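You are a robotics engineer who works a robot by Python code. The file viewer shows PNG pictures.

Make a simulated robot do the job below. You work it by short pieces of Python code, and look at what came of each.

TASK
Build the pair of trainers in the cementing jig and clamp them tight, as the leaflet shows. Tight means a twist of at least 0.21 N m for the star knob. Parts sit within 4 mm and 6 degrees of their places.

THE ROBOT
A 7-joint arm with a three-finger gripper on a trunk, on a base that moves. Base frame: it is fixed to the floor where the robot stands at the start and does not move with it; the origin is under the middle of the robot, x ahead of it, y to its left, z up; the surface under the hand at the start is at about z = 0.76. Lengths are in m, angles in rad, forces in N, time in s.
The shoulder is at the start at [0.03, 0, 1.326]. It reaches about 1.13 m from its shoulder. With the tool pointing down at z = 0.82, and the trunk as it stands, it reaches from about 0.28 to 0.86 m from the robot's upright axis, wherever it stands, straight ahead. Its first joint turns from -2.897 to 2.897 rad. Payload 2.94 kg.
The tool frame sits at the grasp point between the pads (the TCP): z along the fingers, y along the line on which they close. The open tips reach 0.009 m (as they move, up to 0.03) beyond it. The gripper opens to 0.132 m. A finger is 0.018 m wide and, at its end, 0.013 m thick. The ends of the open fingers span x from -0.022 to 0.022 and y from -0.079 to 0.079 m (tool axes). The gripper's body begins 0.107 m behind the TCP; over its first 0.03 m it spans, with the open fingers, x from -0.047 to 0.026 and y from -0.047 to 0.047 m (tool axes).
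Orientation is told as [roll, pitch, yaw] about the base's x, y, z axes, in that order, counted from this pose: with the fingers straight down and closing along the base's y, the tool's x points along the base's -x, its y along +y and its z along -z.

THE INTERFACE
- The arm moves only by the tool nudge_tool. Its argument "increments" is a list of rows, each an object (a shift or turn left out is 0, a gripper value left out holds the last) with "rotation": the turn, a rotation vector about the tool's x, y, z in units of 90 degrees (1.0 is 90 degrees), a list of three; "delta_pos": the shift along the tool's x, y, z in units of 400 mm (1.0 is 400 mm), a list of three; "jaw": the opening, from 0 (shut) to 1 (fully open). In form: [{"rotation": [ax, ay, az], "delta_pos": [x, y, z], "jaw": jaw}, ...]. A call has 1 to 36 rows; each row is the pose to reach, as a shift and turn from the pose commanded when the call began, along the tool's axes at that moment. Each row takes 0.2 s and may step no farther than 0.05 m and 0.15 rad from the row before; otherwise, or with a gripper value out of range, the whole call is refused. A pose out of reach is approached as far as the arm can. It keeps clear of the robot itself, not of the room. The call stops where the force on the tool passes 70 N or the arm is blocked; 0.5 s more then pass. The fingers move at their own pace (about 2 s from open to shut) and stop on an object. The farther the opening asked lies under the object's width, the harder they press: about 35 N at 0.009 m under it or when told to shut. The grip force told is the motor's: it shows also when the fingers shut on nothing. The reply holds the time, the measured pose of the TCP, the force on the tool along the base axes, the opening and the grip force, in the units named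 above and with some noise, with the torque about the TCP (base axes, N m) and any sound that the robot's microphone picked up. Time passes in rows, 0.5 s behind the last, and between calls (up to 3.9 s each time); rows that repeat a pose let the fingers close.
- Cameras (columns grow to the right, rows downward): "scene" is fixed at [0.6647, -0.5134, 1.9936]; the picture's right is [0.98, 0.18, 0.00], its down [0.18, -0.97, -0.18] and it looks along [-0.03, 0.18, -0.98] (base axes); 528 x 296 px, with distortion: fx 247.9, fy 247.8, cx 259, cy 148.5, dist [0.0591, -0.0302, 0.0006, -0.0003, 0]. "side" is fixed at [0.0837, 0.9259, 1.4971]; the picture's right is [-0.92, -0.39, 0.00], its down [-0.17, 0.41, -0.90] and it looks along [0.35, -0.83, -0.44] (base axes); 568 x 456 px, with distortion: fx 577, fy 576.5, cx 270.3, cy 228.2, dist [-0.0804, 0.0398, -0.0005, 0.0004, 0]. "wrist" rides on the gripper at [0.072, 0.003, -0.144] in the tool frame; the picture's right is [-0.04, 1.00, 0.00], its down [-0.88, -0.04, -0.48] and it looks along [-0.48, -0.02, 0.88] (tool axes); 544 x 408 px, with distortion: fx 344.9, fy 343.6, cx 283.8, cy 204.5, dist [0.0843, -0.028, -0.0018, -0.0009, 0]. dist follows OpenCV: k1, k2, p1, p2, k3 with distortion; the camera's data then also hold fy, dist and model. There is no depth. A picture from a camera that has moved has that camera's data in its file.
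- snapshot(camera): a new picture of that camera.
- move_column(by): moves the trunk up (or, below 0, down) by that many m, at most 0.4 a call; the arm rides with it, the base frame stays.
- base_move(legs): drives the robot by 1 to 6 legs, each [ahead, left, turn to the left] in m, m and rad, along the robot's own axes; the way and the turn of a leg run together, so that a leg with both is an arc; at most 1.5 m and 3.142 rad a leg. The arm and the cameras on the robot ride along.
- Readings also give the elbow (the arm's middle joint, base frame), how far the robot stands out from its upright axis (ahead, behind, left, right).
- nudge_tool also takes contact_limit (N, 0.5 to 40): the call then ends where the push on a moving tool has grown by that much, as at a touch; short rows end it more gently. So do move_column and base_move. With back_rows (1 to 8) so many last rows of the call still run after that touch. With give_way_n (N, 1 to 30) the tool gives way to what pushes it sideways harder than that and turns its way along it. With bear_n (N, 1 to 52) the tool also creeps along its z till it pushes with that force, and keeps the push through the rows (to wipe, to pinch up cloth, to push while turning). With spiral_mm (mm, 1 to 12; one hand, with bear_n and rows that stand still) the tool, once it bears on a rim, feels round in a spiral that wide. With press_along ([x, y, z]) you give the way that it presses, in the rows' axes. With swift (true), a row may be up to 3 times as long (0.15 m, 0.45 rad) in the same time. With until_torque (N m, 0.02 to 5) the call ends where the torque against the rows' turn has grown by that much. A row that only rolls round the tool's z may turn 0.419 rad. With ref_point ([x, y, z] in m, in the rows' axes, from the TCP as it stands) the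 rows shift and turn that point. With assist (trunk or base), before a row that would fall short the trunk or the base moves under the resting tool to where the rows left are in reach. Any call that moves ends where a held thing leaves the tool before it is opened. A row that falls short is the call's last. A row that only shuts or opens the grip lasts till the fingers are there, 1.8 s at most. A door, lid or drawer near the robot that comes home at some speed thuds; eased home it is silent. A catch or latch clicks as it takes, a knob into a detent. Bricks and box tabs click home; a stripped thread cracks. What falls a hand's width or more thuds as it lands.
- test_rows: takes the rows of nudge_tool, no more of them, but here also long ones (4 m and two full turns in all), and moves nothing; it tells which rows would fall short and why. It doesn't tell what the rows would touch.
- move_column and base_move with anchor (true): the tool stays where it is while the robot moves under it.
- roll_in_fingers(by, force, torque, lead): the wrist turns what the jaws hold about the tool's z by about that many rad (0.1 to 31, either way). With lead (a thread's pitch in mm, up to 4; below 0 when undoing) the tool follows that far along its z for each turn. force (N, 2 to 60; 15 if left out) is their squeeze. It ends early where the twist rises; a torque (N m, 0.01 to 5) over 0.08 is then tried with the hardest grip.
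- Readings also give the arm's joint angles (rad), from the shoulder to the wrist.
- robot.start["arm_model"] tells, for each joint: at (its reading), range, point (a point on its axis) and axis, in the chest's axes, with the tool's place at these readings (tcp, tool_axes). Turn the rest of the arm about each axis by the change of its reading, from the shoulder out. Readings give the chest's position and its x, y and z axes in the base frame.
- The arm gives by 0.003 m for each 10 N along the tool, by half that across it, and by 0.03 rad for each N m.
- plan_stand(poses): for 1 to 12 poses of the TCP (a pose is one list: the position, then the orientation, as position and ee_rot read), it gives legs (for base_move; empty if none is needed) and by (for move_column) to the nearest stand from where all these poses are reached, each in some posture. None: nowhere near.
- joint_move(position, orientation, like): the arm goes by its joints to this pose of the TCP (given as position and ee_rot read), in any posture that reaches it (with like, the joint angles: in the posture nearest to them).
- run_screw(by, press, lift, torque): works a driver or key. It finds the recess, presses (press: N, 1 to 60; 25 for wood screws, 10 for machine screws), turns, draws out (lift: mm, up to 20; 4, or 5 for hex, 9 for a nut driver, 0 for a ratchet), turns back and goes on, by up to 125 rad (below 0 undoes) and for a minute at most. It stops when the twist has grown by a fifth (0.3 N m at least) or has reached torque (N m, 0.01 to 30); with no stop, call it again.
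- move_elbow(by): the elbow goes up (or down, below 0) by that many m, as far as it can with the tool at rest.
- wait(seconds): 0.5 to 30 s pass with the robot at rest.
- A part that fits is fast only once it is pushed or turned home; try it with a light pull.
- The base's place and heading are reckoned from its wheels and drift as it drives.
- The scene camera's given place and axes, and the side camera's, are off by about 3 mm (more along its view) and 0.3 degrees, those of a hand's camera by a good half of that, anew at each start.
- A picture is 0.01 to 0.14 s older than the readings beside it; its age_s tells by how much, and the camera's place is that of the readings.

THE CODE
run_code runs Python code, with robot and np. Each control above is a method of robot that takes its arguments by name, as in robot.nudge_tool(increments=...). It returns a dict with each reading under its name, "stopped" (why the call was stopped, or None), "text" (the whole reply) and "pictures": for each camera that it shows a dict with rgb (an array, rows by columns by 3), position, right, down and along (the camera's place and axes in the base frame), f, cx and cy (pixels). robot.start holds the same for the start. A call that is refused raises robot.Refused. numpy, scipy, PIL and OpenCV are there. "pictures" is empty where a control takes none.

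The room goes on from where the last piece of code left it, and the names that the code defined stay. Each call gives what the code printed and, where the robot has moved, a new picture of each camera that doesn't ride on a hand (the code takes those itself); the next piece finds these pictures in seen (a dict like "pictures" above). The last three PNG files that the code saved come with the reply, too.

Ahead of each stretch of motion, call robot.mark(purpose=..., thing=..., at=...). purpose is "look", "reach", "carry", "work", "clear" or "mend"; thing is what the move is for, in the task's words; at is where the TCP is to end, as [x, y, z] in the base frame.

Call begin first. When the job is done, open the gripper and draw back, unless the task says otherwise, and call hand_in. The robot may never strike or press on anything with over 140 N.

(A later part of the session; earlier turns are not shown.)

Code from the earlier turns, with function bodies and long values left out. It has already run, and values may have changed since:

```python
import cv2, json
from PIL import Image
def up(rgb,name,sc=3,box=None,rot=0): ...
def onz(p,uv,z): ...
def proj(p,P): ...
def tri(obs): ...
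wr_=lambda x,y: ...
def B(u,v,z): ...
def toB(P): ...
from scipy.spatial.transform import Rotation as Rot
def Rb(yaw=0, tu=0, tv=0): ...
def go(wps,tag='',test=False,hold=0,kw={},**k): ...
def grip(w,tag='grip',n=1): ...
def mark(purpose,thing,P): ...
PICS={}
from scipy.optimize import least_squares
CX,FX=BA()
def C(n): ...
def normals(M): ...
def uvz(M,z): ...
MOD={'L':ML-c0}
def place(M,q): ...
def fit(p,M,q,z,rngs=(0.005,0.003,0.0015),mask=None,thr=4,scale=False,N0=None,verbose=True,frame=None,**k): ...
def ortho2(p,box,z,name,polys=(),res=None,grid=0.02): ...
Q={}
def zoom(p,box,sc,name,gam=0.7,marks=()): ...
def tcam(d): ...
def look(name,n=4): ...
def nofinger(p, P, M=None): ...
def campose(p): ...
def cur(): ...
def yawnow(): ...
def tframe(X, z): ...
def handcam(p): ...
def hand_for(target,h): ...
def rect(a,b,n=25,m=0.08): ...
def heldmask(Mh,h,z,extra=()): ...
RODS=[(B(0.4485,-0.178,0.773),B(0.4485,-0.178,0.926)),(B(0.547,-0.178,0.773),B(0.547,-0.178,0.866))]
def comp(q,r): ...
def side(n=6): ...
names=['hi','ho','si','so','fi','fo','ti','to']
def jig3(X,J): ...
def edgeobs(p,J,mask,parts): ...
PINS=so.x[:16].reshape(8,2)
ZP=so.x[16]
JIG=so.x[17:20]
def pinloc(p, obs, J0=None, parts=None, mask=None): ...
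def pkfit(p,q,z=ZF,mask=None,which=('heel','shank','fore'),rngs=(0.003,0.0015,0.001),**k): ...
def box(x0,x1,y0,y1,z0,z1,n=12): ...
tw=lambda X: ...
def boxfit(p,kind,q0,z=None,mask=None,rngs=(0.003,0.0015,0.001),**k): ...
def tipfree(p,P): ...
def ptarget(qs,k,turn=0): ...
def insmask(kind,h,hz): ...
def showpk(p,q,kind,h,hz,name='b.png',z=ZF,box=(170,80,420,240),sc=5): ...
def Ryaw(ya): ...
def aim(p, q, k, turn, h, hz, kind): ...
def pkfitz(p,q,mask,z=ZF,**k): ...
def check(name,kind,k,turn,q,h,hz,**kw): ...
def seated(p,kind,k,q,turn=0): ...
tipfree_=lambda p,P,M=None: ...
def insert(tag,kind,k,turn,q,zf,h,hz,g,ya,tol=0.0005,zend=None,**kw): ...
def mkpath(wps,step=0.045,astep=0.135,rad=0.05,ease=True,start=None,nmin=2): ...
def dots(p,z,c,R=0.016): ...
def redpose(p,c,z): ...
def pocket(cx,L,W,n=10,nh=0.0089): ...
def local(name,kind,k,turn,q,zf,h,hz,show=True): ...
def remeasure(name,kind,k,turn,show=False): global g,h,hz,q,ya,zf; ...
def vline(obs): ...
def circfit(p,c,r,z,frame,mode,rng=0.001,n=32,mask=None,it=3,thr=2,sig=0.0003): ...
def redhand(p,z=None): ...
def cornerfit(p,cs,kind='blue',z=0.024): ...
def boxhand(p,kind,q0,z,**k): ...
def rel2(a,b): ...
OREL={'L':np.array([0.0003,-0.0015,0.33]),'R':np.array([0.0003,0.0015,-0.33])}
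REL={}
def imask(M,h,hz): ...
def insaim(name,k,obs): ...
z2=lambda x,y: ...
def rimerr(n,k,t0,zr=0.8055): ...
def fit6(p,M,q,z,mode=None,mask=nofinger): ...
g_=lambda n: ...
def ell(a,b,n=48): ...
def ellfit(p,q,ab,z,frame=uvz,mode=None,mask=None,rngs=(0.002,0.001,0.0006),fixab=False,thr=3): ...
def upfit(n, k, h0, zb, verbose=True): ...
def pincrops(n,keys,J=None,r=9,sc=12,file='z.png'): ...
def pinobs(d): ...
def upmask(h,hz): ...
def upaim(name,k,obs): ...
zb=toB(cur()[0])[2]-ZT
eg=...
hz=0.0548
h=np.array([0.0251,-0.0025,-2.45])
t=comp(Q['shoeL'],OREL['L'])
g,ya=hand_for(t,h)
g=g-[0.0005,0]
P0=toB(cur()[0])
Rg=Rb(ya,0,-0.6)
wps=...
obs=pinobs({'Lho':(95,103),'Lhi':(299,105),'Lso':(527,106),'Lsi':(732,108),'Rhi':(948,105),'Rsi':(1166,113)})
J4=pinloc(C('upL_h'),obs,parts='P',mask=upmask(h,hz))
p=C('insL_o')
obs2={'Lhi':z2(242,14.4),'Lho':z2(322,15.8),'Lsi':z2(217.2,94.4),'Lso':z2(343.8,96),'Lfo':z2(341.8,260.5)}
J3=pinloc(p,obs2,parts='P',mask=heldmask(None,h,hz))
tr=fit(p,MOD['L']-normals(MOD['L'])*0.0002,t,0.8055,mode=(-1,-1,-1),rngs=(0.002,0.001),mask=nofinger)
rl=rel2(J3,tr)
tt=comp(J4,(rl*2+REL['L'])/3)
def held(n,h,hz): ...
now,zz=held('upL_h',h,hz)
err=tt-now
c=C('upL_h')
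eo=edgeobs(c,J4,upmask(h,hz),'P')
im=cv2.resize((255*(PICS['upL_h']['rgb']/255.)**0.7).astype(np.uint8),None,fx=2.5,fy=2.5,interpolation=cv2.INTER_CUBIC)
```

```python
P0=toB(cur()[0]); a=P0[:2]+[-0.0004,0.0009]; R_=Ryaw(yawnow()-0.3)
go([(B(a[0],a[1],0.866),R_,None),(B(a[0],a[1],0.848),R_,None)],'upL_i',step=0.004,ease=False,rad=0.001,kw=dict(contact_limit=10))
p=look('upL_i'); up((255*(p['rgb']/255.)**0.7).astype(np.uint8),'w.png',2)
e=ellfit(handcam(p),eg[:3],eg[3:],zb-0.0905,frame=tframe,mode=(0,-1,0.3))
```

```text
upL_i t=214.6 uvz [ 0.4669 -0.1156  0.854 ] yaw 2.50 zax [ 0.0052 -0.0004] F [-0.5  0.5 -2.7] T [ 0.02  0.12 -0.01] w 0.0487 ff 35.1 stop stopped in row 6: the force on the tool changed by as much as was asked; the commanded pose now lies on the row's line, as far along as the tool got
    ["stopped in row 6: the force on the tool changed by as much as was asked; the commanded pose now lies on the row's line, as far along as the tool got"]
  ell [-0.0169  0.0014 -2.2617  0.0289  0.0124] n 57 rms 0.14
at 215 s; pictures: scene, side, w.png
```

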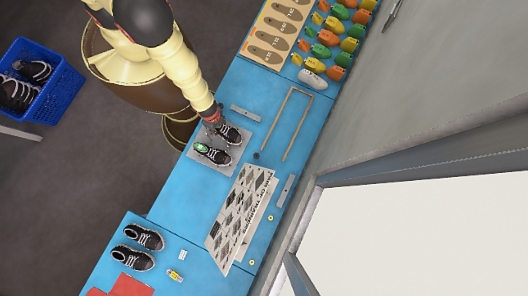

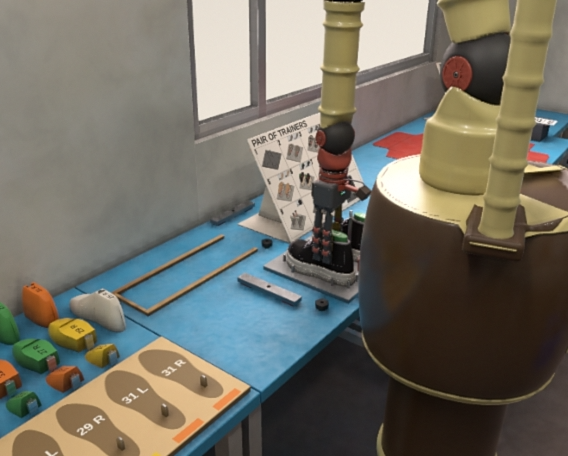

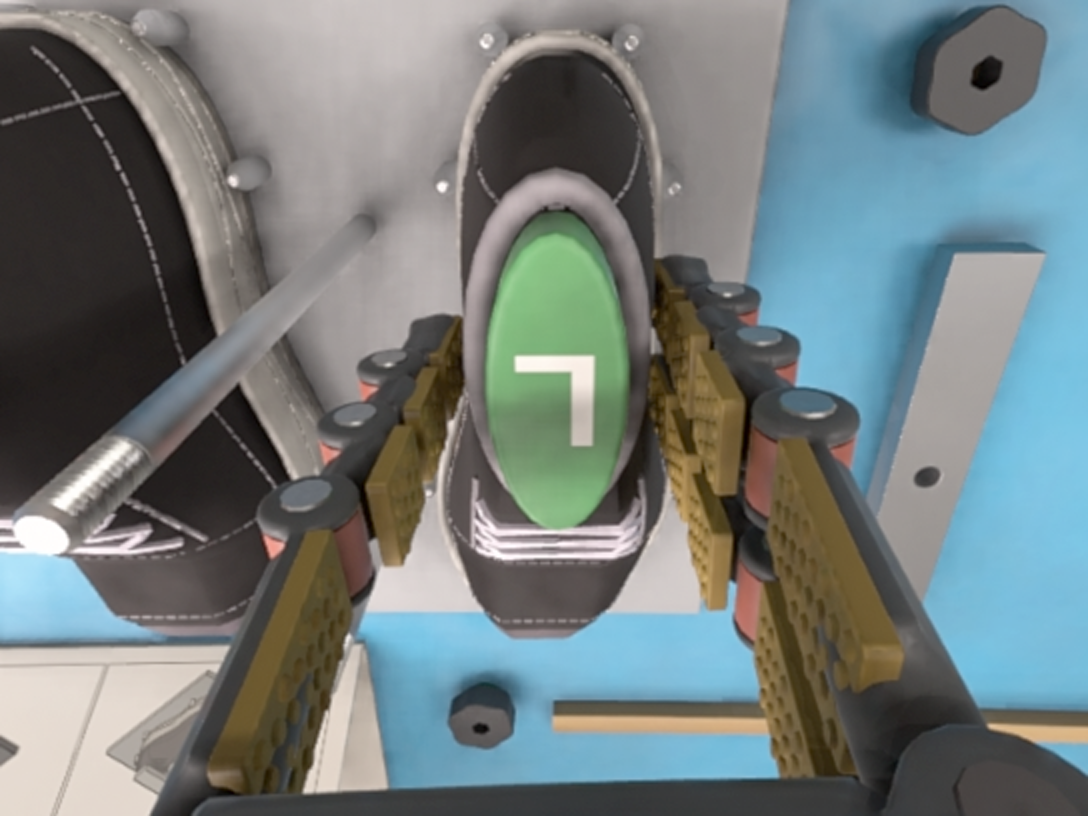

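```python
P0=toB(cur()[0]); mark('clear','left upper',B(P0[0],P0[1],0.93))
grip(0.056,'upL_o')
p=look('upL_o'); up((255*(p['rgb']/255.)**0.7).astype(np.uint8),'w.png',2)
e=ellfit(handcam(p),eg[:3],eg[3:],zb-0.0905,frame=tframe,mode=(0,-1,0.3))
# leaflet close-ups from stored pictures
a=zoom(PICS['upR_d'],(420,180,544,350),5,None,gam=0.6); b=zoom(PICS['upR_g'],(420,180,544,350),5,None,gam=0.6)
Image.fromarray(np.hstack([a,b])).save('a.png')
up(PICS['base1']['rgb'][::-1,::-1],'b.png',6,box=(235,100,440,235))
```

```text
upL_o t=216.2 uvz [ 0.4656 -0.1141  0.8532] yaw 2.03 zax [ 0.0142 -0.0042] F [-0.1 -0.9  0.3] T [ 0.01 -0.01 -0.01] w 0.0567 ff 0.0 stop None
    ['mean force: [0.01, -0.19, -0.42]']
  ell [-0.0177  0.     -6.5036  0.0292  0.0146] n 53 rms 0.23
at 216 s; pictures: scene, side, w.png, a.png, b.png
```

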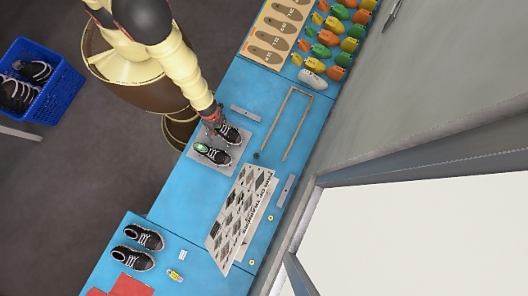

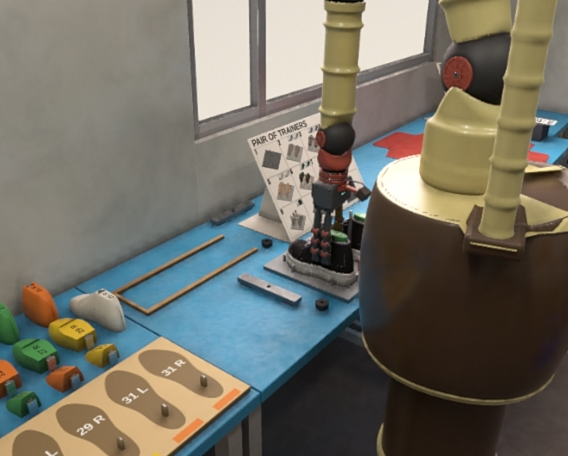

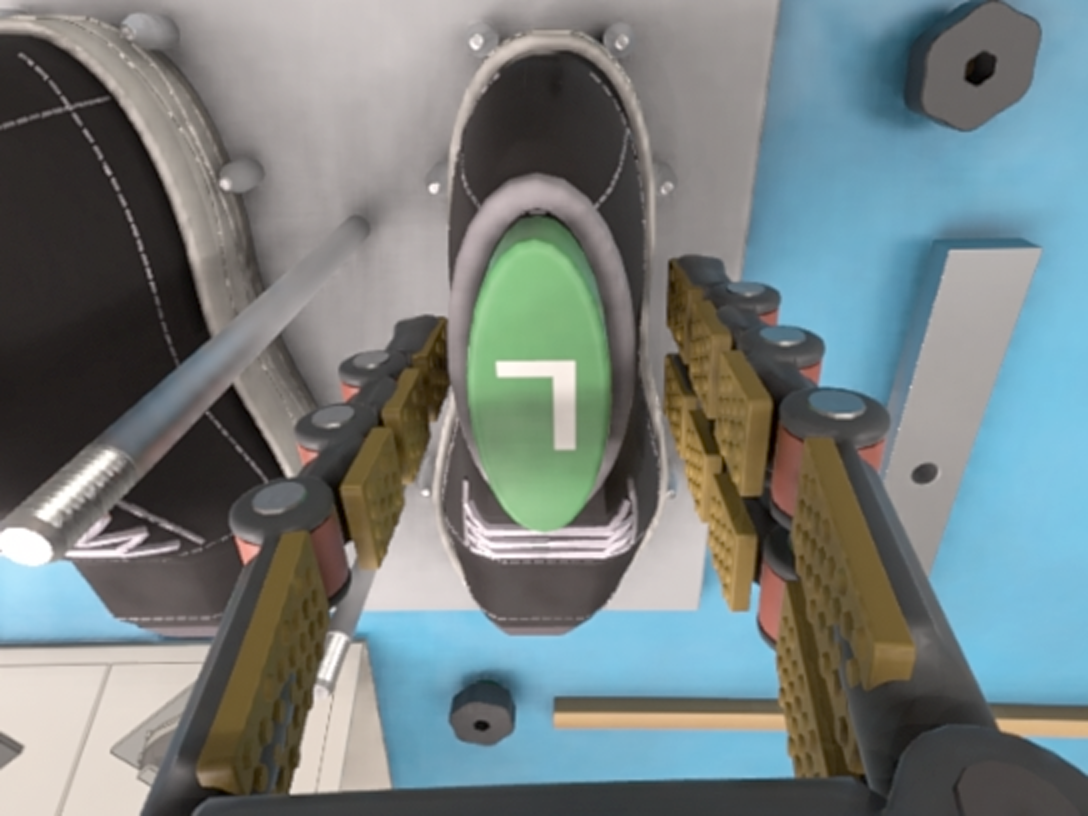

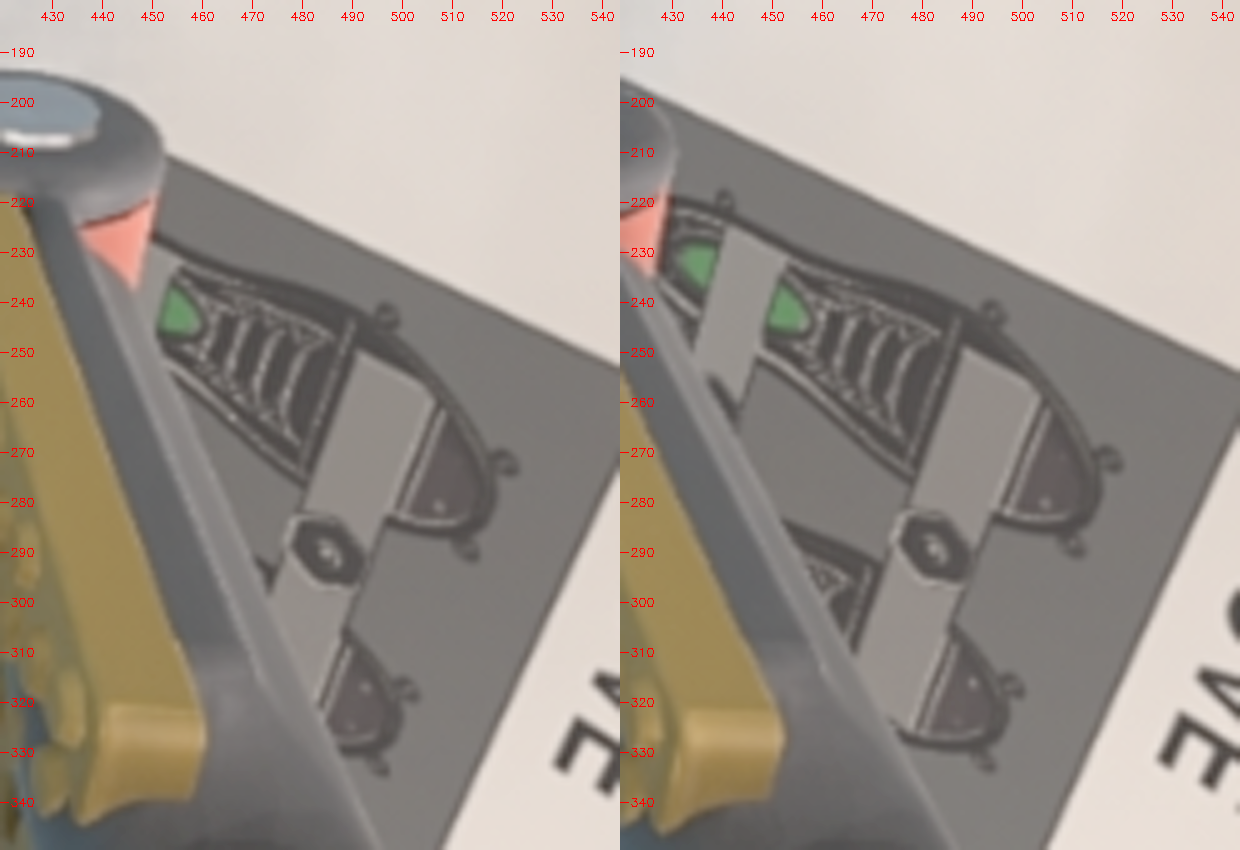

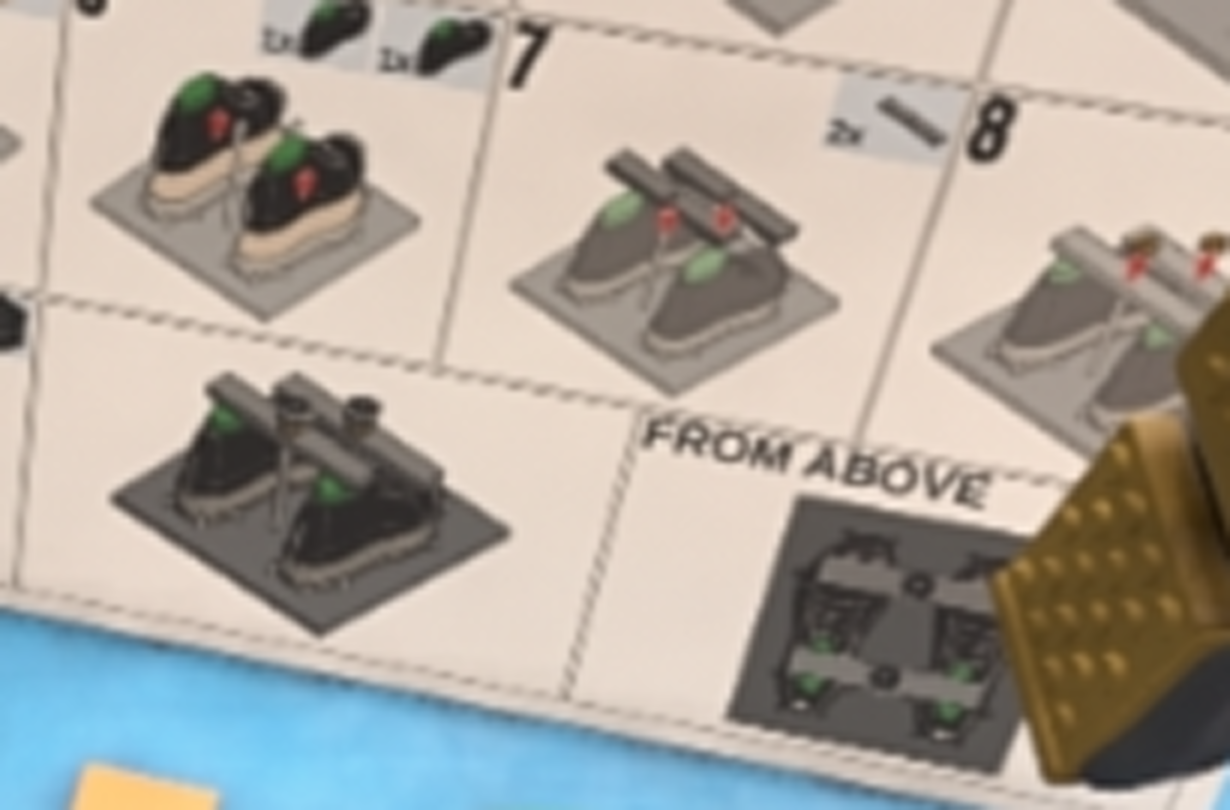

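```python
c=C('upL_o')
a=ortho2(c,(0.44,0.64,-0.005,0.05),0.778,None,res=0.0002,grid=0.01); b=ortho2(C('upL_h'),(0.44,0.64,-0.005,0.05),0.778,None,res=0.0002,grid=0.01)
ims=[a,b]
for n in PICS:
    if 'tcp' in PICS[n] and n.startswith(('or1','blue1','insL','red2','outL','outR','midL')):
        uv=proj(PICS[n],B(0.542,0.021,0.778))
        if 0<uv[0]<544 and 0<uv[1]<385: print(n,uv.round(),toB(PICS[n]['tcp']))
Image.fromarray(np.hstack(ims)).save('a.png')
D=side(8); zoom(D,(230,265,335,320),11,'d.png',gam=0.6)
zoom(D,(200,190,265,232),14,'b.png',gam=0.6)
```

```text
midL_h [474. 252.] [ 0.4684 -0.1116  0.836 ]
midL_d [494. 272.] [ 0.4657 -0.1156  0.8172]
midL_o [494. 272.] [ 0.4656 -0.1154  0.8174]
blue1_h [485. 238.] [ 0.4725 -0.114   0.8363]
blue1_m [495. 243.] [ 0.4747 -0.1162  0.8283]
blue1_i [499. 249.] [ 0.4737 -0.1156  0.8229]
blue1_o [497. 248.] [ 0.4745 -0.1145  0.8233]
insL_h [470. 249.] [ 0.4668 -0.1134  0.8425]
insL_m [478. 253.] [ 0.4702 -0.1155  0.8356]
insL_m2 [478. 253.] [ 0.4698 -0.1155  0.8361]
insL_m3 [480. 256.] [ 0.468  -0.1164  0.8341]
insL_m4 [480. 255.] [ 0.4682 -0.1163  0.8348]
insL_m5 [479. 253.] [ 0.4685 -0.1154  0.8359]
insL_o [481. 253.] [ 0.4681 -0.1168  0.8354]
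at 216 s; pictures: a.png, d.png, b.png
```

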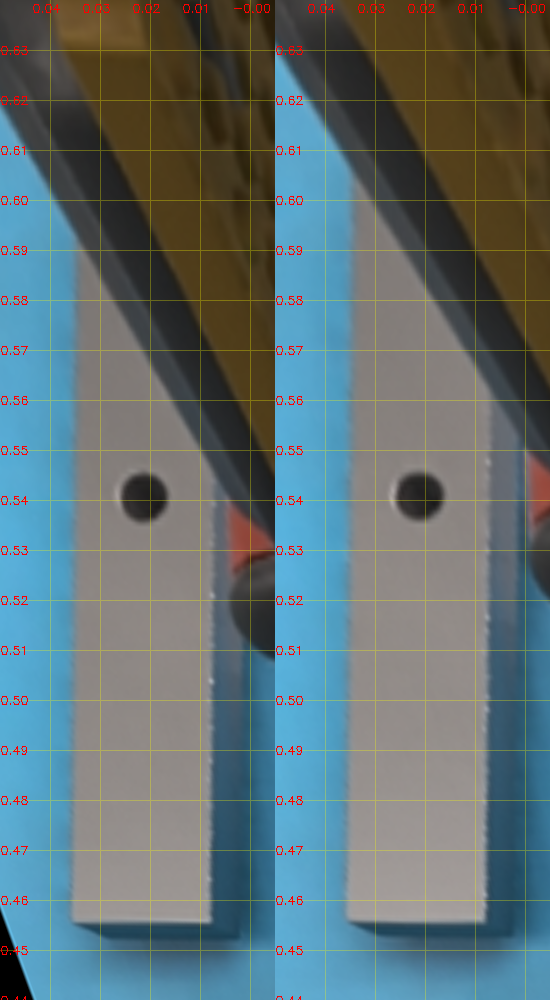

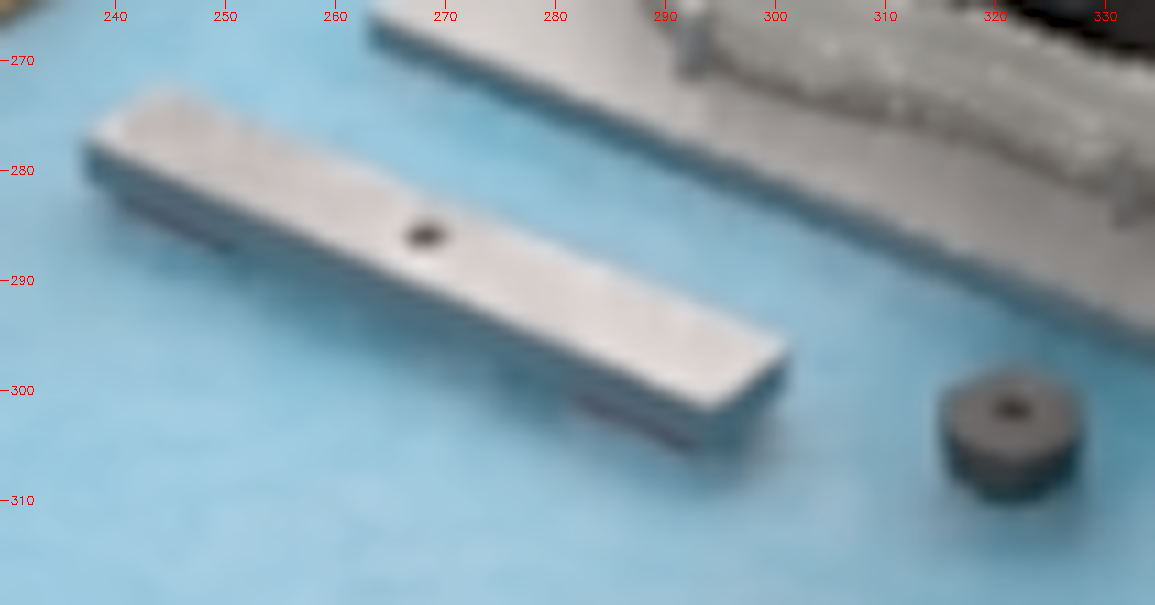

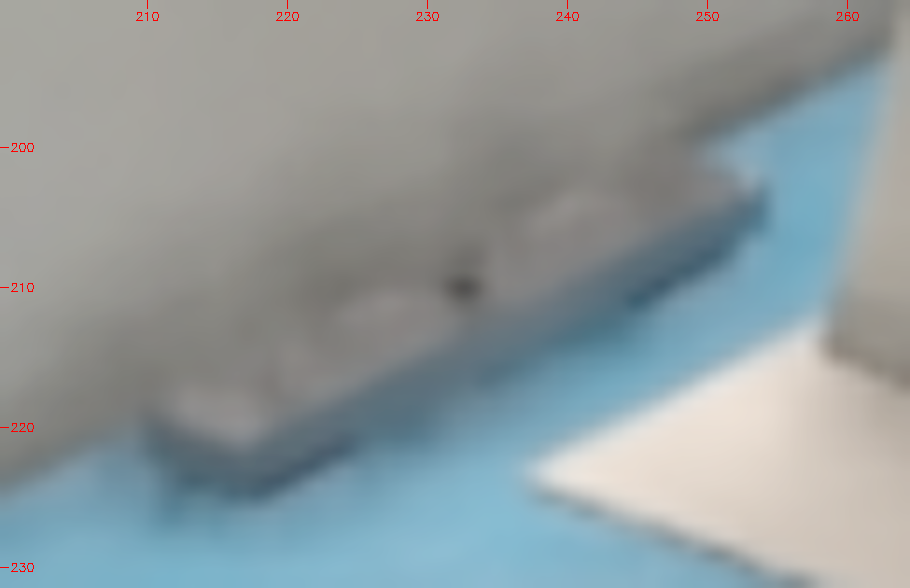

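```python
print([toB(np.array(r_)) for r_ in RODS])
RT={'rear':toB(RODS[0][1]) if toB(RODS[0][1])[0]<0.5 else toB(RODS[1][1]),'front':toB(RODS[1][1]) if toB(RODS[0][1])[0]<0.5 else toB(RODS[0][1])}
def vis(n,P):
    p=PICS[n]; uv=proj(C(n),P)
    if not(8<uv[0]<536 and 8<uv[1]<380): return None
    if 'w' in p and not nofinger(C(n),P)[0]: return None
    return uv
for k_ in RT:
    print(k_,[(n,vis(n,B(*RT[k_])).round().tolist()) for n in PICS if 'tcp' in PICS[n] and vis(n,B(*RT[k_])) is not None])
```

```text
[array([[ 0.4485, -0.178 ,  0.773 ],
       [ 0.4485, -0.178 ,  0.926 ]]), array([[ 0.547, -0.178,  0.773],
       [ 0.547, -0.178,  0.866]])]
rear [('base1', [499.0, 143.0]), ('red1_h', [388.0, 81.0]), ('red1_m', [381.0, 115.0]), ('red1_m2', [400.0, 110.0]), ('red1_m2b', [400.0, 110.0]), ('red1_m3', [384.0, 126.0]), ('red1_w0', [384.0, 126.0]), ('red1_w1', [384.0, 126.0]), ('red1_w2', [384.0, 126.0]), ('red1_m4', [384.0, 126.0]), ('red1_m5', [384.0, 126.0]), ('red1_m6', [385.0, 124.0]), ('red1_o', [388.0, 121.0]), ('upR_h', [483.0, 235.0]), ('upR_i', [521.0, 259.0]), ('upR_i2', [523.0, 258.0]), ('upR_o', [519.0, 261.0]), ('upL_h', [68.0, 228.0]), ('upL_i', [21.0, 262.0]), ('upL_o', [15.0, 272.0])]
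front [('W0', [395.0, 259.0]), ('or2_h', [226.0, 61.0]), ('or2_m', [215.0, 69.0]), ('or2_i', [209.0, 69.0]), ('or2_o', [213.0, 74.0]), ('or1_h', [256.0, 352.0]), ('or1_m', [246.0, 358.0]), ('or1_i', [246.0, 358.0]), ('or1_m2', [252.0, 356.0]), ('or1_i2', [252.0, 368.0]), ('or1_o', [251.0, 368.0]), ('red2_h', [530.0, 322.0])]
at 216 s; pictures: none, as the robot has not moved
```

```python
def topcrops(items,r=20,sc=7,file='z.png',percol=5,rad=0.004):
    ims=[]
    for n,P in items:
        c=C(n); uv=proj(c,B(*P)); x0=int(np.clip(round(uv[0])-r,0,544-2*r)); y0=int(np.clip(round(uv[1])-r,0,408-2*r))
        im=cv2.resize(PICS[n]['rgb'][y0:y0+2*r,x0:x0+2*r],None,fx=sc,fy=sc,interpolation=cv2.INTER_CUBIC)
        for a in np.r_[proj(c,uvz(ell(rad,rad,16)+P[:2],P[2])),[uv]]: cv2.circle(im,(int((a[0]-x0+0.5)*sc),int((a[1]-y0+0.5)*sc)),1,(255,0,0),-1)
        cv2.putText(im,n,(2,14),0,0.5,(255,0,255),1); ims.append(im)
    while len(ims)%percol: ims.append(ims[0]*0)
    Image.fromarray(np.vstack([np.hstack(ims[i:i+percol]) for i in range(0,len(ims),percol)])).save(file)
topcrops([(n,RT['rear']) for n in ['base1','red1_h','red1_m','red1_m3','red1_o','upR_h','upR_i','upR_o','upL_h','upL_i']]+[(n,RT['front']) for n in ['W0','or2_h','or2_m','or2_o','or1_h','or1_m','or1_o','red2_h','upL_o','upR_o']])
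```

```text
at 216 s; pictures: z.png
```

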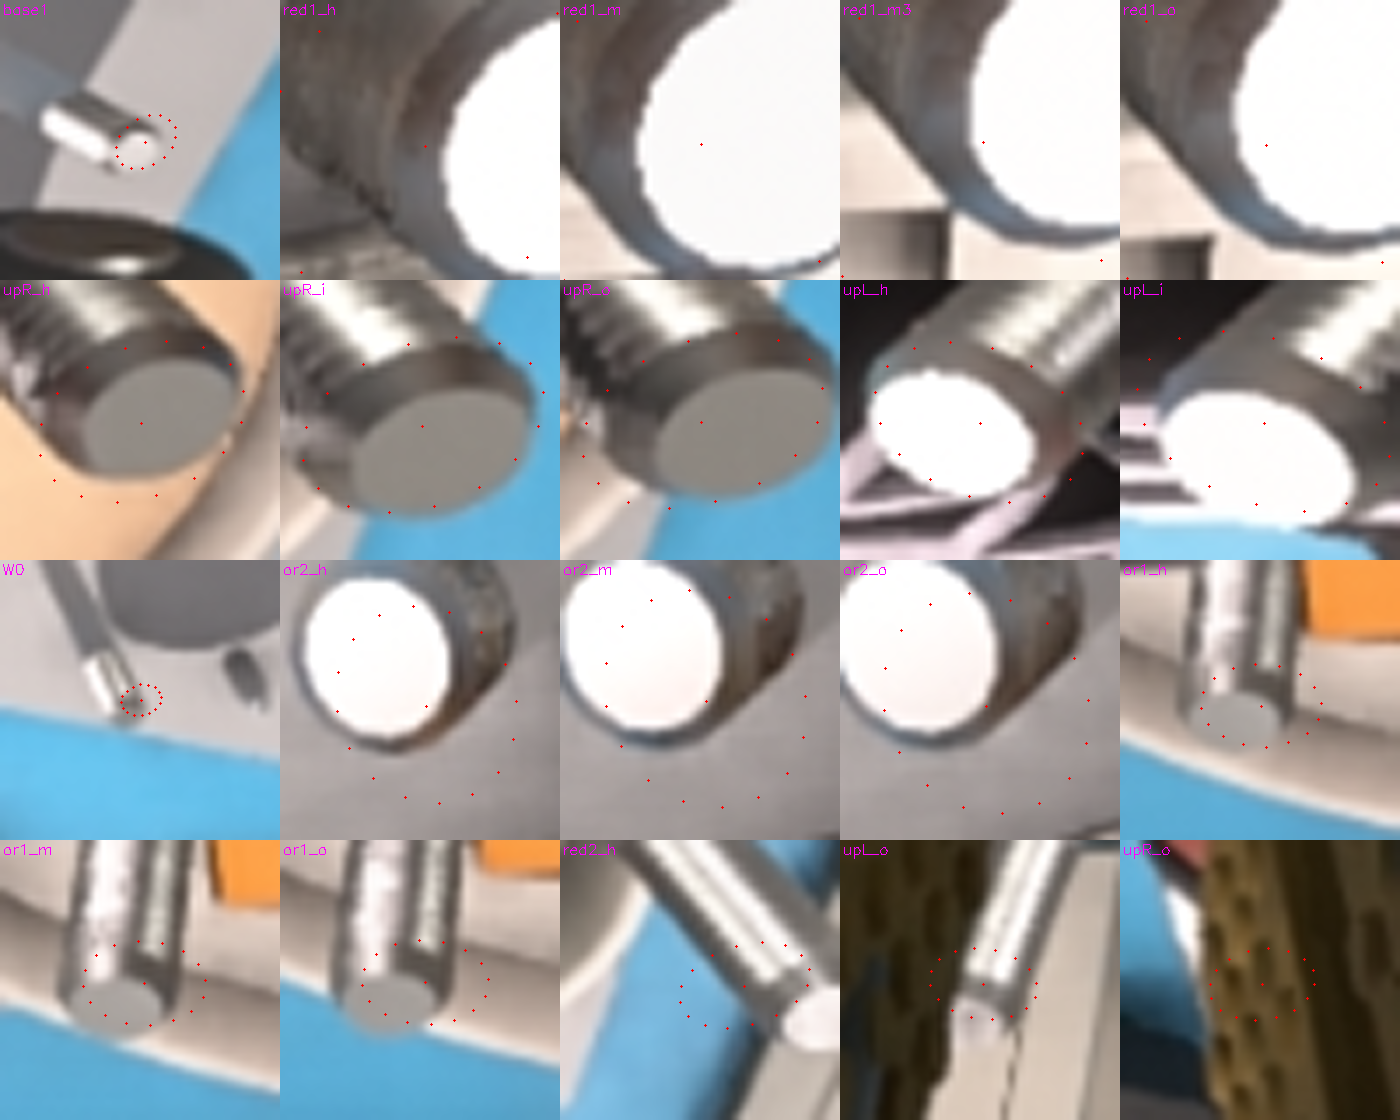

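```python
def cropobs(n,P,X,Y,r=20,sc=7):
    c=C(n); uv=proj(c,B(*P)); x0=int(np.clip(round(uv[0])-r,0,544-2*r)); y0=int(np.clip(round(uv[1])-r,0,408-2*r)); return c,np.array([x0+X/sc-0.5,y0+Y/sc-0.5])
ob={'rear':{'base1':(137,150),'red1_m':(185,140),'upR_h':(160,132),'upR_i':(160,175),'upR_o':(182,153),'upL_h':(113,153),'upL_i':(138,178)},
    'front':{'or2_h':(97,98),'or2_m':(83,90),'or2_o':(78,90),'or1_h':(116,160),'or1_m':(117,168),'or1_o':(110,166),'red2_h':(267,178),'upL_o':(138,183),'W0':(127,152)}}
RT2={}
for k_ in ob:
    X,e=tri([cropobs(n,RT[k_],*xy) for n,xy in ob[k_].items()]); RT2[k_]=toB(X); print(k_,toB(X),e, rel2(JIG,np.r_[toB(X)[:2],0]))
    for n,xy in ob[k_].items():
        c,uv=cropobs(n,RT[k_],*xy); print('   ',n,toB(onz(c,uv,toB(X)[2])))
print(toB(onz(C('upL_o'),wr_(358,226),0.772)),toB(onz(C('upR_o'),wr_(757,226),0.772)))
```

```text
rear [ 0.4488 -0.1779  0.9268] [1.4, 0.5, 1.2, 0.3, 0.9, 0.8, 0.5] [-0.0436 -0.0002  0.4564]
    base1 [ 0.4497 -0.1792  0.9268]
    red1_m [ 0.4492 -0.1778  0.9268]
    upR_h [ 0.4474 -0.1779  0.9268]
    upR_i [ 0.4492 -0.1776  0.9268]
    upR_o [ 0.4484 -0.1771  0.9268]
    upL_h [ 0.4485 -0.1787  0.9268]
    upL_i [ 0.4494 -0.1781  0.9268]
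front [ 0.549  -0.1795  0.8681] [0.8, 0.7, 0.8, 0.7, 0.9, 0.5, 2.1, 1.3, 1.3] [ 0.0567 -0.001   0.4564]
    or2_h [ 0.5485 -0.1802  0.8681]
    or2_m [ 0.5488 -0.1802  0.8681]
    or2_o [ 0.5489 -0.1803  0.8681]
    or1_h [ 0.5484 -0.1793  0.8681]
    or1_m [ 0.5485 -0.1785  0.8681]
    or1_o [ 0.549  -0.1788  0.8681]
    red2_h [ 0.5511 -0.1787  0.8681]
    upL_o [ 0.5488 -0.1781  0.8681]
    W0 [ 0.5491 -0.1809  0.8681]
[ 0.4479 -0.1784  0.772 ] [ 0.4485 -0.177   0.772 ]
at 216 s; pictures: none, as the robot has not moved
```

```python
RODX={'rear':-0.0436,'front':0.0565}; RODZ={'rear':0.9268,'front':0.868}
qb=np.array([0.5407,0.0212,-0.4]); P0=toB(cur()[0])
wps=[(B(P0[0],P0[1],0.935),None,0.056),(B(qb[0],qb[1],0.925),Rb(qb[2]),0.042),(B(qb[0],qb[1],0.825),Rb(qb[2]),0.042)]
mark('reach','clamp bar',B(qb[0],qb[1],0.7935))
go(wps,'bar1_p',rad=[0.018,0.07])
p=look('bar1_p'); up(p['rgb'],'w.png',2)
MB=rect(0.085,0.014); print(type(MB), np.shape(MB))
```

```text
bar1_p t=218.9 uvz [0.5391 0.0214 0.8244] yaw 0.04 zax [ 0.0003 -0.0011] F [-0.2 -0.1 -0.2] T [-0.03 -0.02  0.01] w 0.0419 ff 0.2 stop None
<class 'tuple'> (2, 100, 2)
at 219 s; pictures: scene, side, w.png
```

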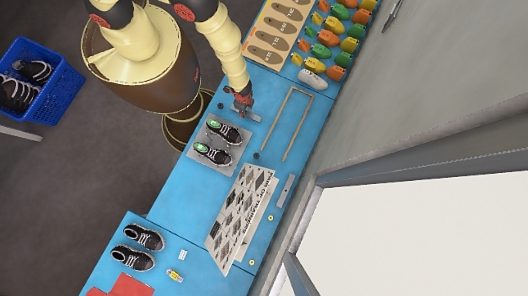

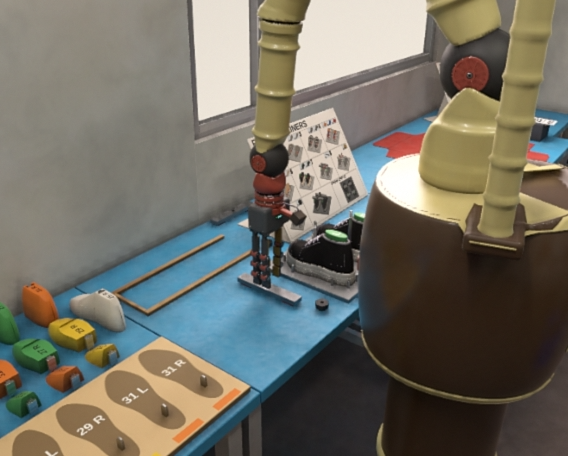

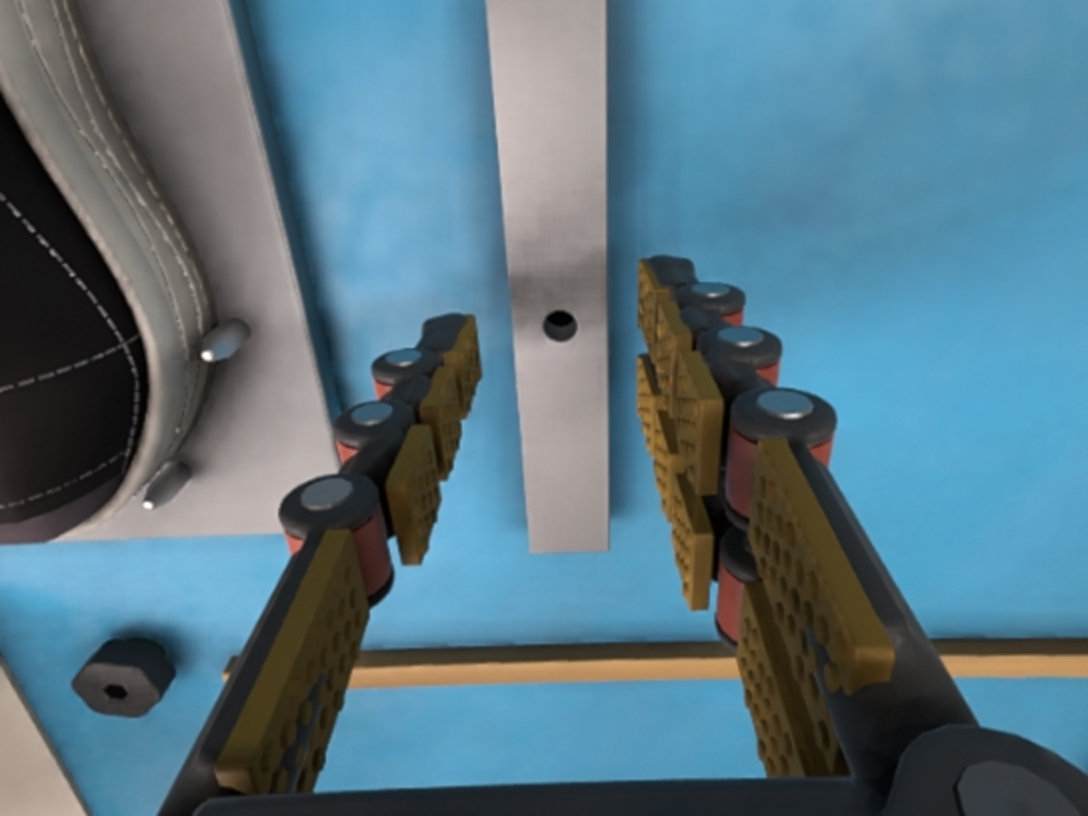

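```python
c=C('bar1_p')
hc,hr,n_=circfit(c,qb[:2],0.005,0.778,uvz,(1,1,1),rng=0.002); print(hc,hr,n_)
xs=np.linspace(-0.07,0.08,30); MB=np.r_[np.c_[xs,xs*0+0.014],np.c_[xs,xs*0-0.014],np.c_[np.full(6,0.085),np.linspace(-0.011,0.011,6)]]; NB=np.r_[np.tile([0,1.],(30,1)),np.tile([0,-1.],(30,1)),np.tile([1.,0],(6,1))]
q=fit(c,MB,np.r_[hc,qb[2]],0.778,N0=NB,mode=(-1,0,0.5),scale=True,mask=nofinger)
X,e=tri([(c,proj(c,uvz(hc,0.778)))]+[(C(n),proj(C(n),uvz(circfit(C(n),qb[:2],0.005,0.778,uvz,(1,1,1),rng=0.002)[0],0.778))) for n in('upL_o','upL_h','upL_i')]); print(toB(X),e)
go([(B(hc[0],q[1],0.7938),Rb(q[2]),0.040)],'bar1_d',step=0.02,hold=1)
grip(0.015,'bar1_g')
p=look('bar1_g'); up(p['rgb'],'w.png',2)
```

```text
[0.5408 0.0217] 0.004894936005032007 32
  fit [ 0.5409  0.0216 -0.4493  0.    ] n 66 inl 66 rms 0.07
[0.541  0.0216 0.778 ] [0.2, 0.4, 0.4, 0.9]
bar1_d t=220.4 uvz [0.5415 0.0219 0.7944] yaw -0.52 zax [0.0026 0.0004] F [ 0.6  0.6 -0.1] T [-0.01  0.02 -0.03] w 0.0402 ff 0.2 stop None
bar1_g t=222.1 uvz [0.5434 0.0205 0.7938] yaw -0.48 zax [0.0007 0.0004] F [-0.5  0.3 -0.4] T [0.02 0.01 0.02] w 0.028 ff 35.1 stop None
    ['mean force: [-0.05, 0.11, 0.24]']
at 222 s; pictures: scene, side, w.png
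```

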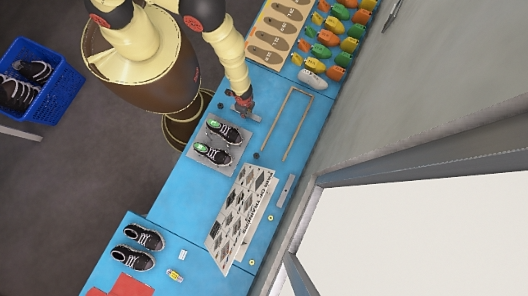

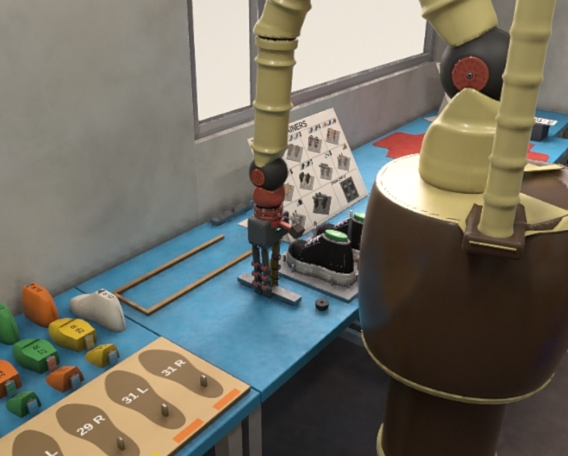

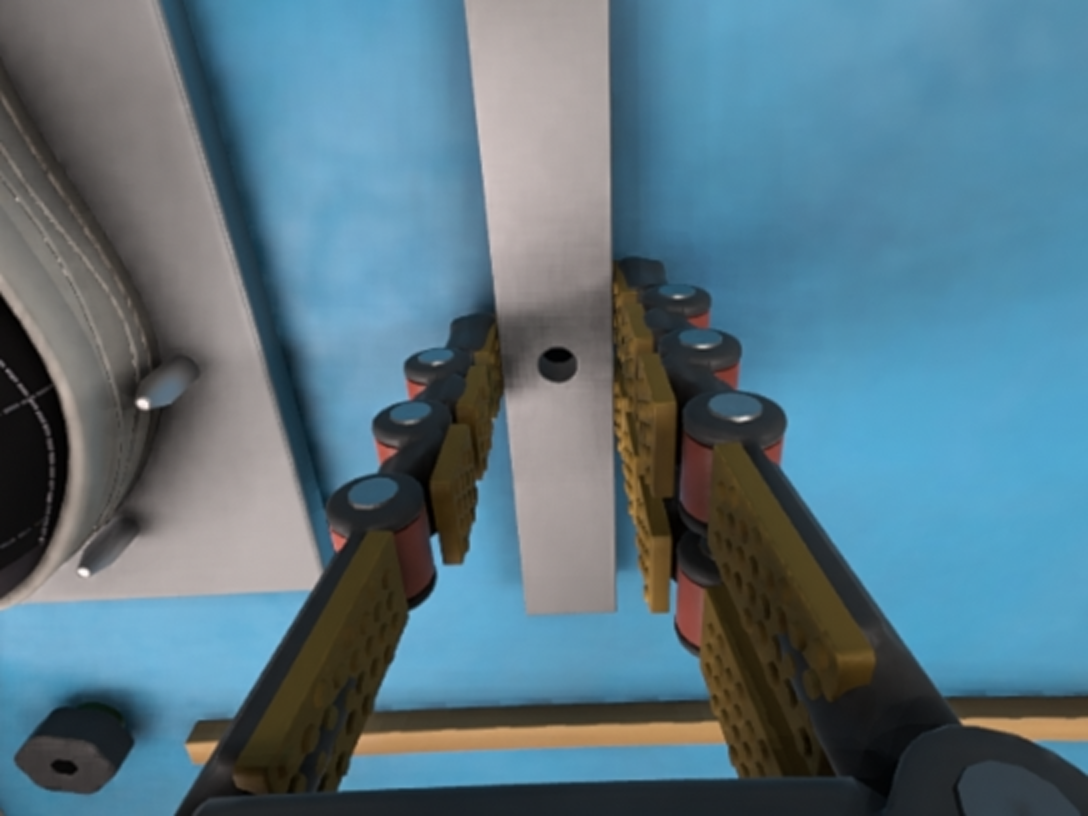

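```python
def barhand(n,z0=0.016):
    p=handcam(PICS[n]); z=z0
    for i in range(2):
        q=fit(p,MB,[0,0,0],z,N0=NB,mode=None,scale='s',mask=nofinger,frame=tframe,verbose=False,rngs=(0.003,0.0015,0.001))
    hc,hr,n_=circfit(p,q[:2],0.005,z,tframe,(1,1,1),rng=0.0015)
    q2=fit(p,MB,q[:3],z,N0=NB,mask=nofinger,frame=tframe,verbose=False,rngs=(0.001,))
    print('  bar in hand',q,q2,'hole',hc,round(hr,5)); return np.r_[hc,q2[2]]
hz=0.0162; h=barhand('bar1_g',hz)
rod=comp(JIG,[RODX['front'],0,-90]); rod[:2]=[0.549,-0.1787]; g,ya=hand_for(rod,h); print(rod,g,ya)
P0=toB(cur()[0])
mark('carry','clamp bar',B(g[0],g[1],0.862))
wps=[(B(P0[0],P0[1],0.86),None,None),(B(0.549,-0.05,0.935),Rb(-50),None),(B(g[0],g[1],0.935),Rb(ya),None),(B(g[0],g[1],0.900),Rb(ya),None)]
go(wps,'bar1_h',rad=[0.04,0.05,0.02],hold=1,astep=0.12)
p=look('bar1_h'); up((255*(p['rgb']/255.)**0.7).astype(np.uint8),'w.png',2)
h2=barhand('bar1_h',hz)
```

```text
bar in hand [ 0.0006 -0.0001  0.0618  0.004 ] [ 0.0008 -0.0001  0.0417] hole [0.0004 0.    ] 0.00496
[  0.549   -0.1787 -90.4564] [ 0.549  -0.1783] -90.49813523605972
bar1_h t=227.1 uvz [ 0.5468 -0.1768  0.899 ] yaw -90.54 zax [-0.0005  0.002 ] F [-0.3  0.2 -0.8] T [-0.03 -0.05  0.01] w 0.028 ff 34.8 stop None
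  bar in hand [-0.0004  0.0001  0.0694  0.0146] [ 0.0004 -0.0001  0.114 ] hole [0.0003 0.0003] 0.00497
at 227 s; pictures: scene, side, w.png
```

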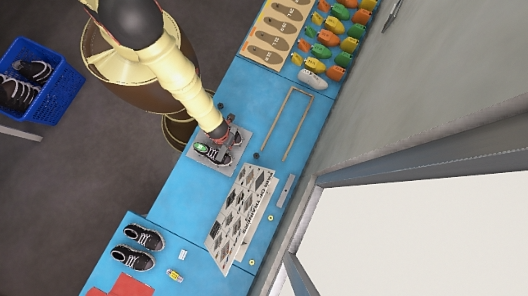

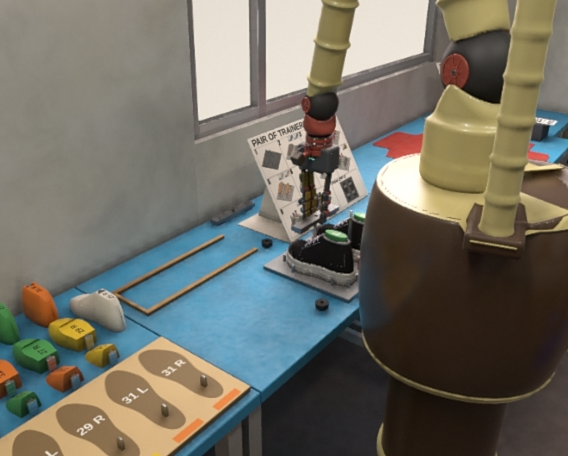

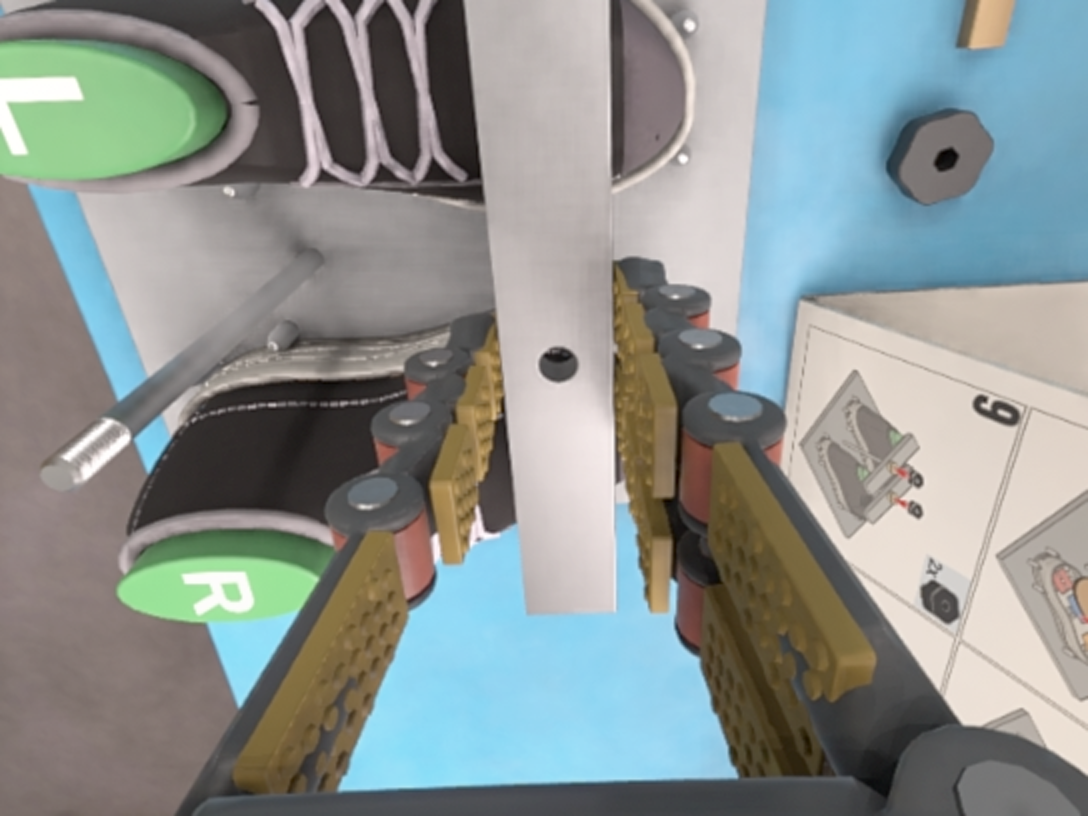

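```python
pincrops('bar1_h',['Lti','Lto','Rsi','Lsi'],file='a.png')
topcrops([('bar1_h',RT2['rear'])],percol=1,file='b.png')
p=PICS['bar1_h']; Image.fromarray(np.hstack([zoom(p,(260,163,300,203),14,None,gam=0.5),zoom(p,(450,272,490,312),14,None,gam=0.5)])).save('z.png')
```

```text
at 227 s; pictures: a.png, b.png, z.png
```

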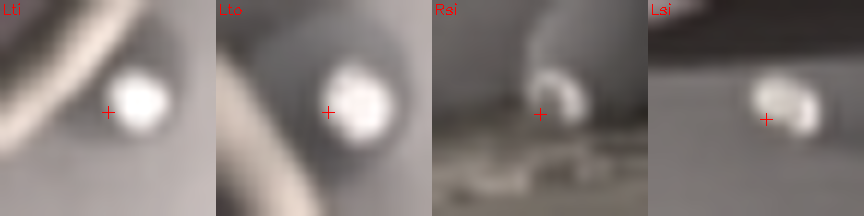

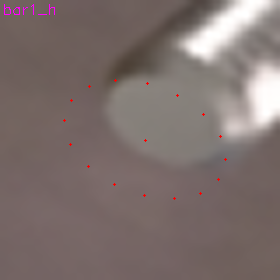

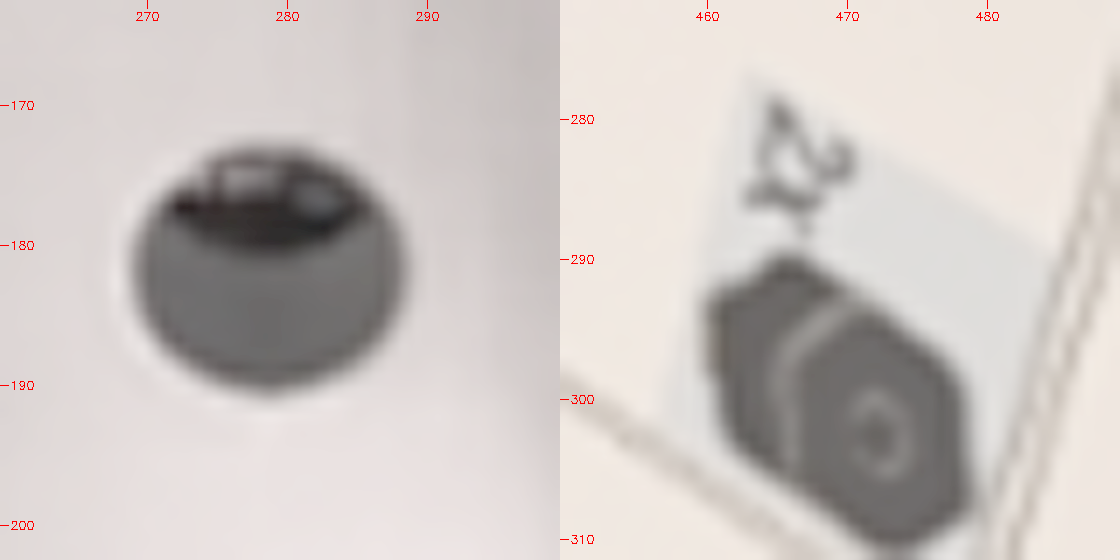

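```python
obs=pinobs({'Lti':(138,101),'Lto':(358,103),'Rsi':(556,98),'Lsi':(785,105)})
def rodP(k_,z=None): return jig3([RODX[k_],0,RODZ[k_] if z is None else z],JIG)
def camloc(n,pts,sp=0.003,sr=0.004,verbose=True):
    # pts: list of (world point, pixel, sigma px); returns the TCP pose that fits, with the jig taken as fixed
    P0,R0_=campose(PICS[n]); tc=tcam(CX['W'])
    def pose_(x): return P0+x[:3],Rot.from_rotvec(x[3:]).as_matrix()@R0_
    def f(x):
        P,R=pose_(x); return np.concatenate([(proj(tc,(X-P)@R)-uv)/s for X,uv,s in pts]+[x[:3]/sp,x[3:]/sr])
    s=least_squares(f,np.zeros(6),x_scale=[1e-3]*6); cov=np.linalg.inv(s.jac.T@s.jac)
    if verbose: print('  shift mm',(toB(s.x[:3])*1000).round(2),'rot',toB(s.x[3:]).round(4),'res',s.fun[:-6].round(1),'sd mm',(np.sqrt(np.diag(cov))[:3]*1000).round(2))
    return pose_(s.x)
def pinpts(obs,s=0.4):
    out=[]
    for k_,uv in obs.items():
        x,y=PINS[names.index(k_[1:])]; out.append((jig3([x,y*(1 if k_[0]=='L' else -1),ZP],JIG),np.array(wr_(*uv)),s))
    return out
pts=pinpts(obs)+[(rodP('rear'),cropobs('bar1_h',RT2['rear'],168,122)[1],0.6)]
P,R=camloc('bar1_h',pts)
hole=P+R@tframe(np.array([0.0004,0.0001]),hz+0.012); err=toB(rodP('front')-hole); print(toB(hole),toB(rodP('front')),err*1000, Rot.from_matrix(R@Rb().T).as_euler('zxy',degrees=True))
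```

```text
  shift mm [-1.53 -0.6   0.18] rot [ 0.0003 -0.0013  0.0029] res [-0.9  0.2  0.2 -0.4  0.3  0.6  0.6 -0.6 -0.2  0.3] sd mm [0.35 0.22 0.28]
[ 0.5454 -0.1778  0.871 ] [[ 0.5489 -0.1786  0.868 ]] [[ 3.464  -0.7987 -3.0036]] [-90.3675   0.1142  -0.0826]
at 227 s; pictures: none, as the robot has not moved
```

```python
P0=toB(cur()[0]); a=P0[:2]+[0.0033,-0.0009]; R_=Ryaw(yawnow()-0.15)
go([(B(a[0],a[1],P0[2]-0.0005),R_,None),(B(a[0],a[1],0.853),R_,None)],'bar1_i',step=0.004,ease=False,rad=0.0005,kw=dict(contact_limit=6))
p=look('bar1_i'); up((255*(p['rgb']/255.)**0.7).astype(np.uint8),'w.png',2)
h2=barhand('bar1_i',hz)
```

```text
bar1_i t=229.3 uvz [ 0.5513 -0.1788  0.8777] yaw -90.56 zax [-0.0019  0.0034] F [-0.3 -0.4 -0.5] T [ 0.01 -0.02 -0.01] w 0.028 ff 34.6 stop stopped in row 9: the force on the tool changed by as much as was asked; the commanded pose now lies on the row's line, as far along as the tool got
    ["stopped in row 9: the force on the tool changed by as much as was asked; the commanded pose now lies on the row's line, as far along as the tool got"]
  bar in hand [-0.0003  0.0001  0.068   0.0146] [ 0.0004 -0.0001  0.0906] hole [0.0003 0.0002] 0.00511
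at 229 s; pictures: scene, side, w.png
```

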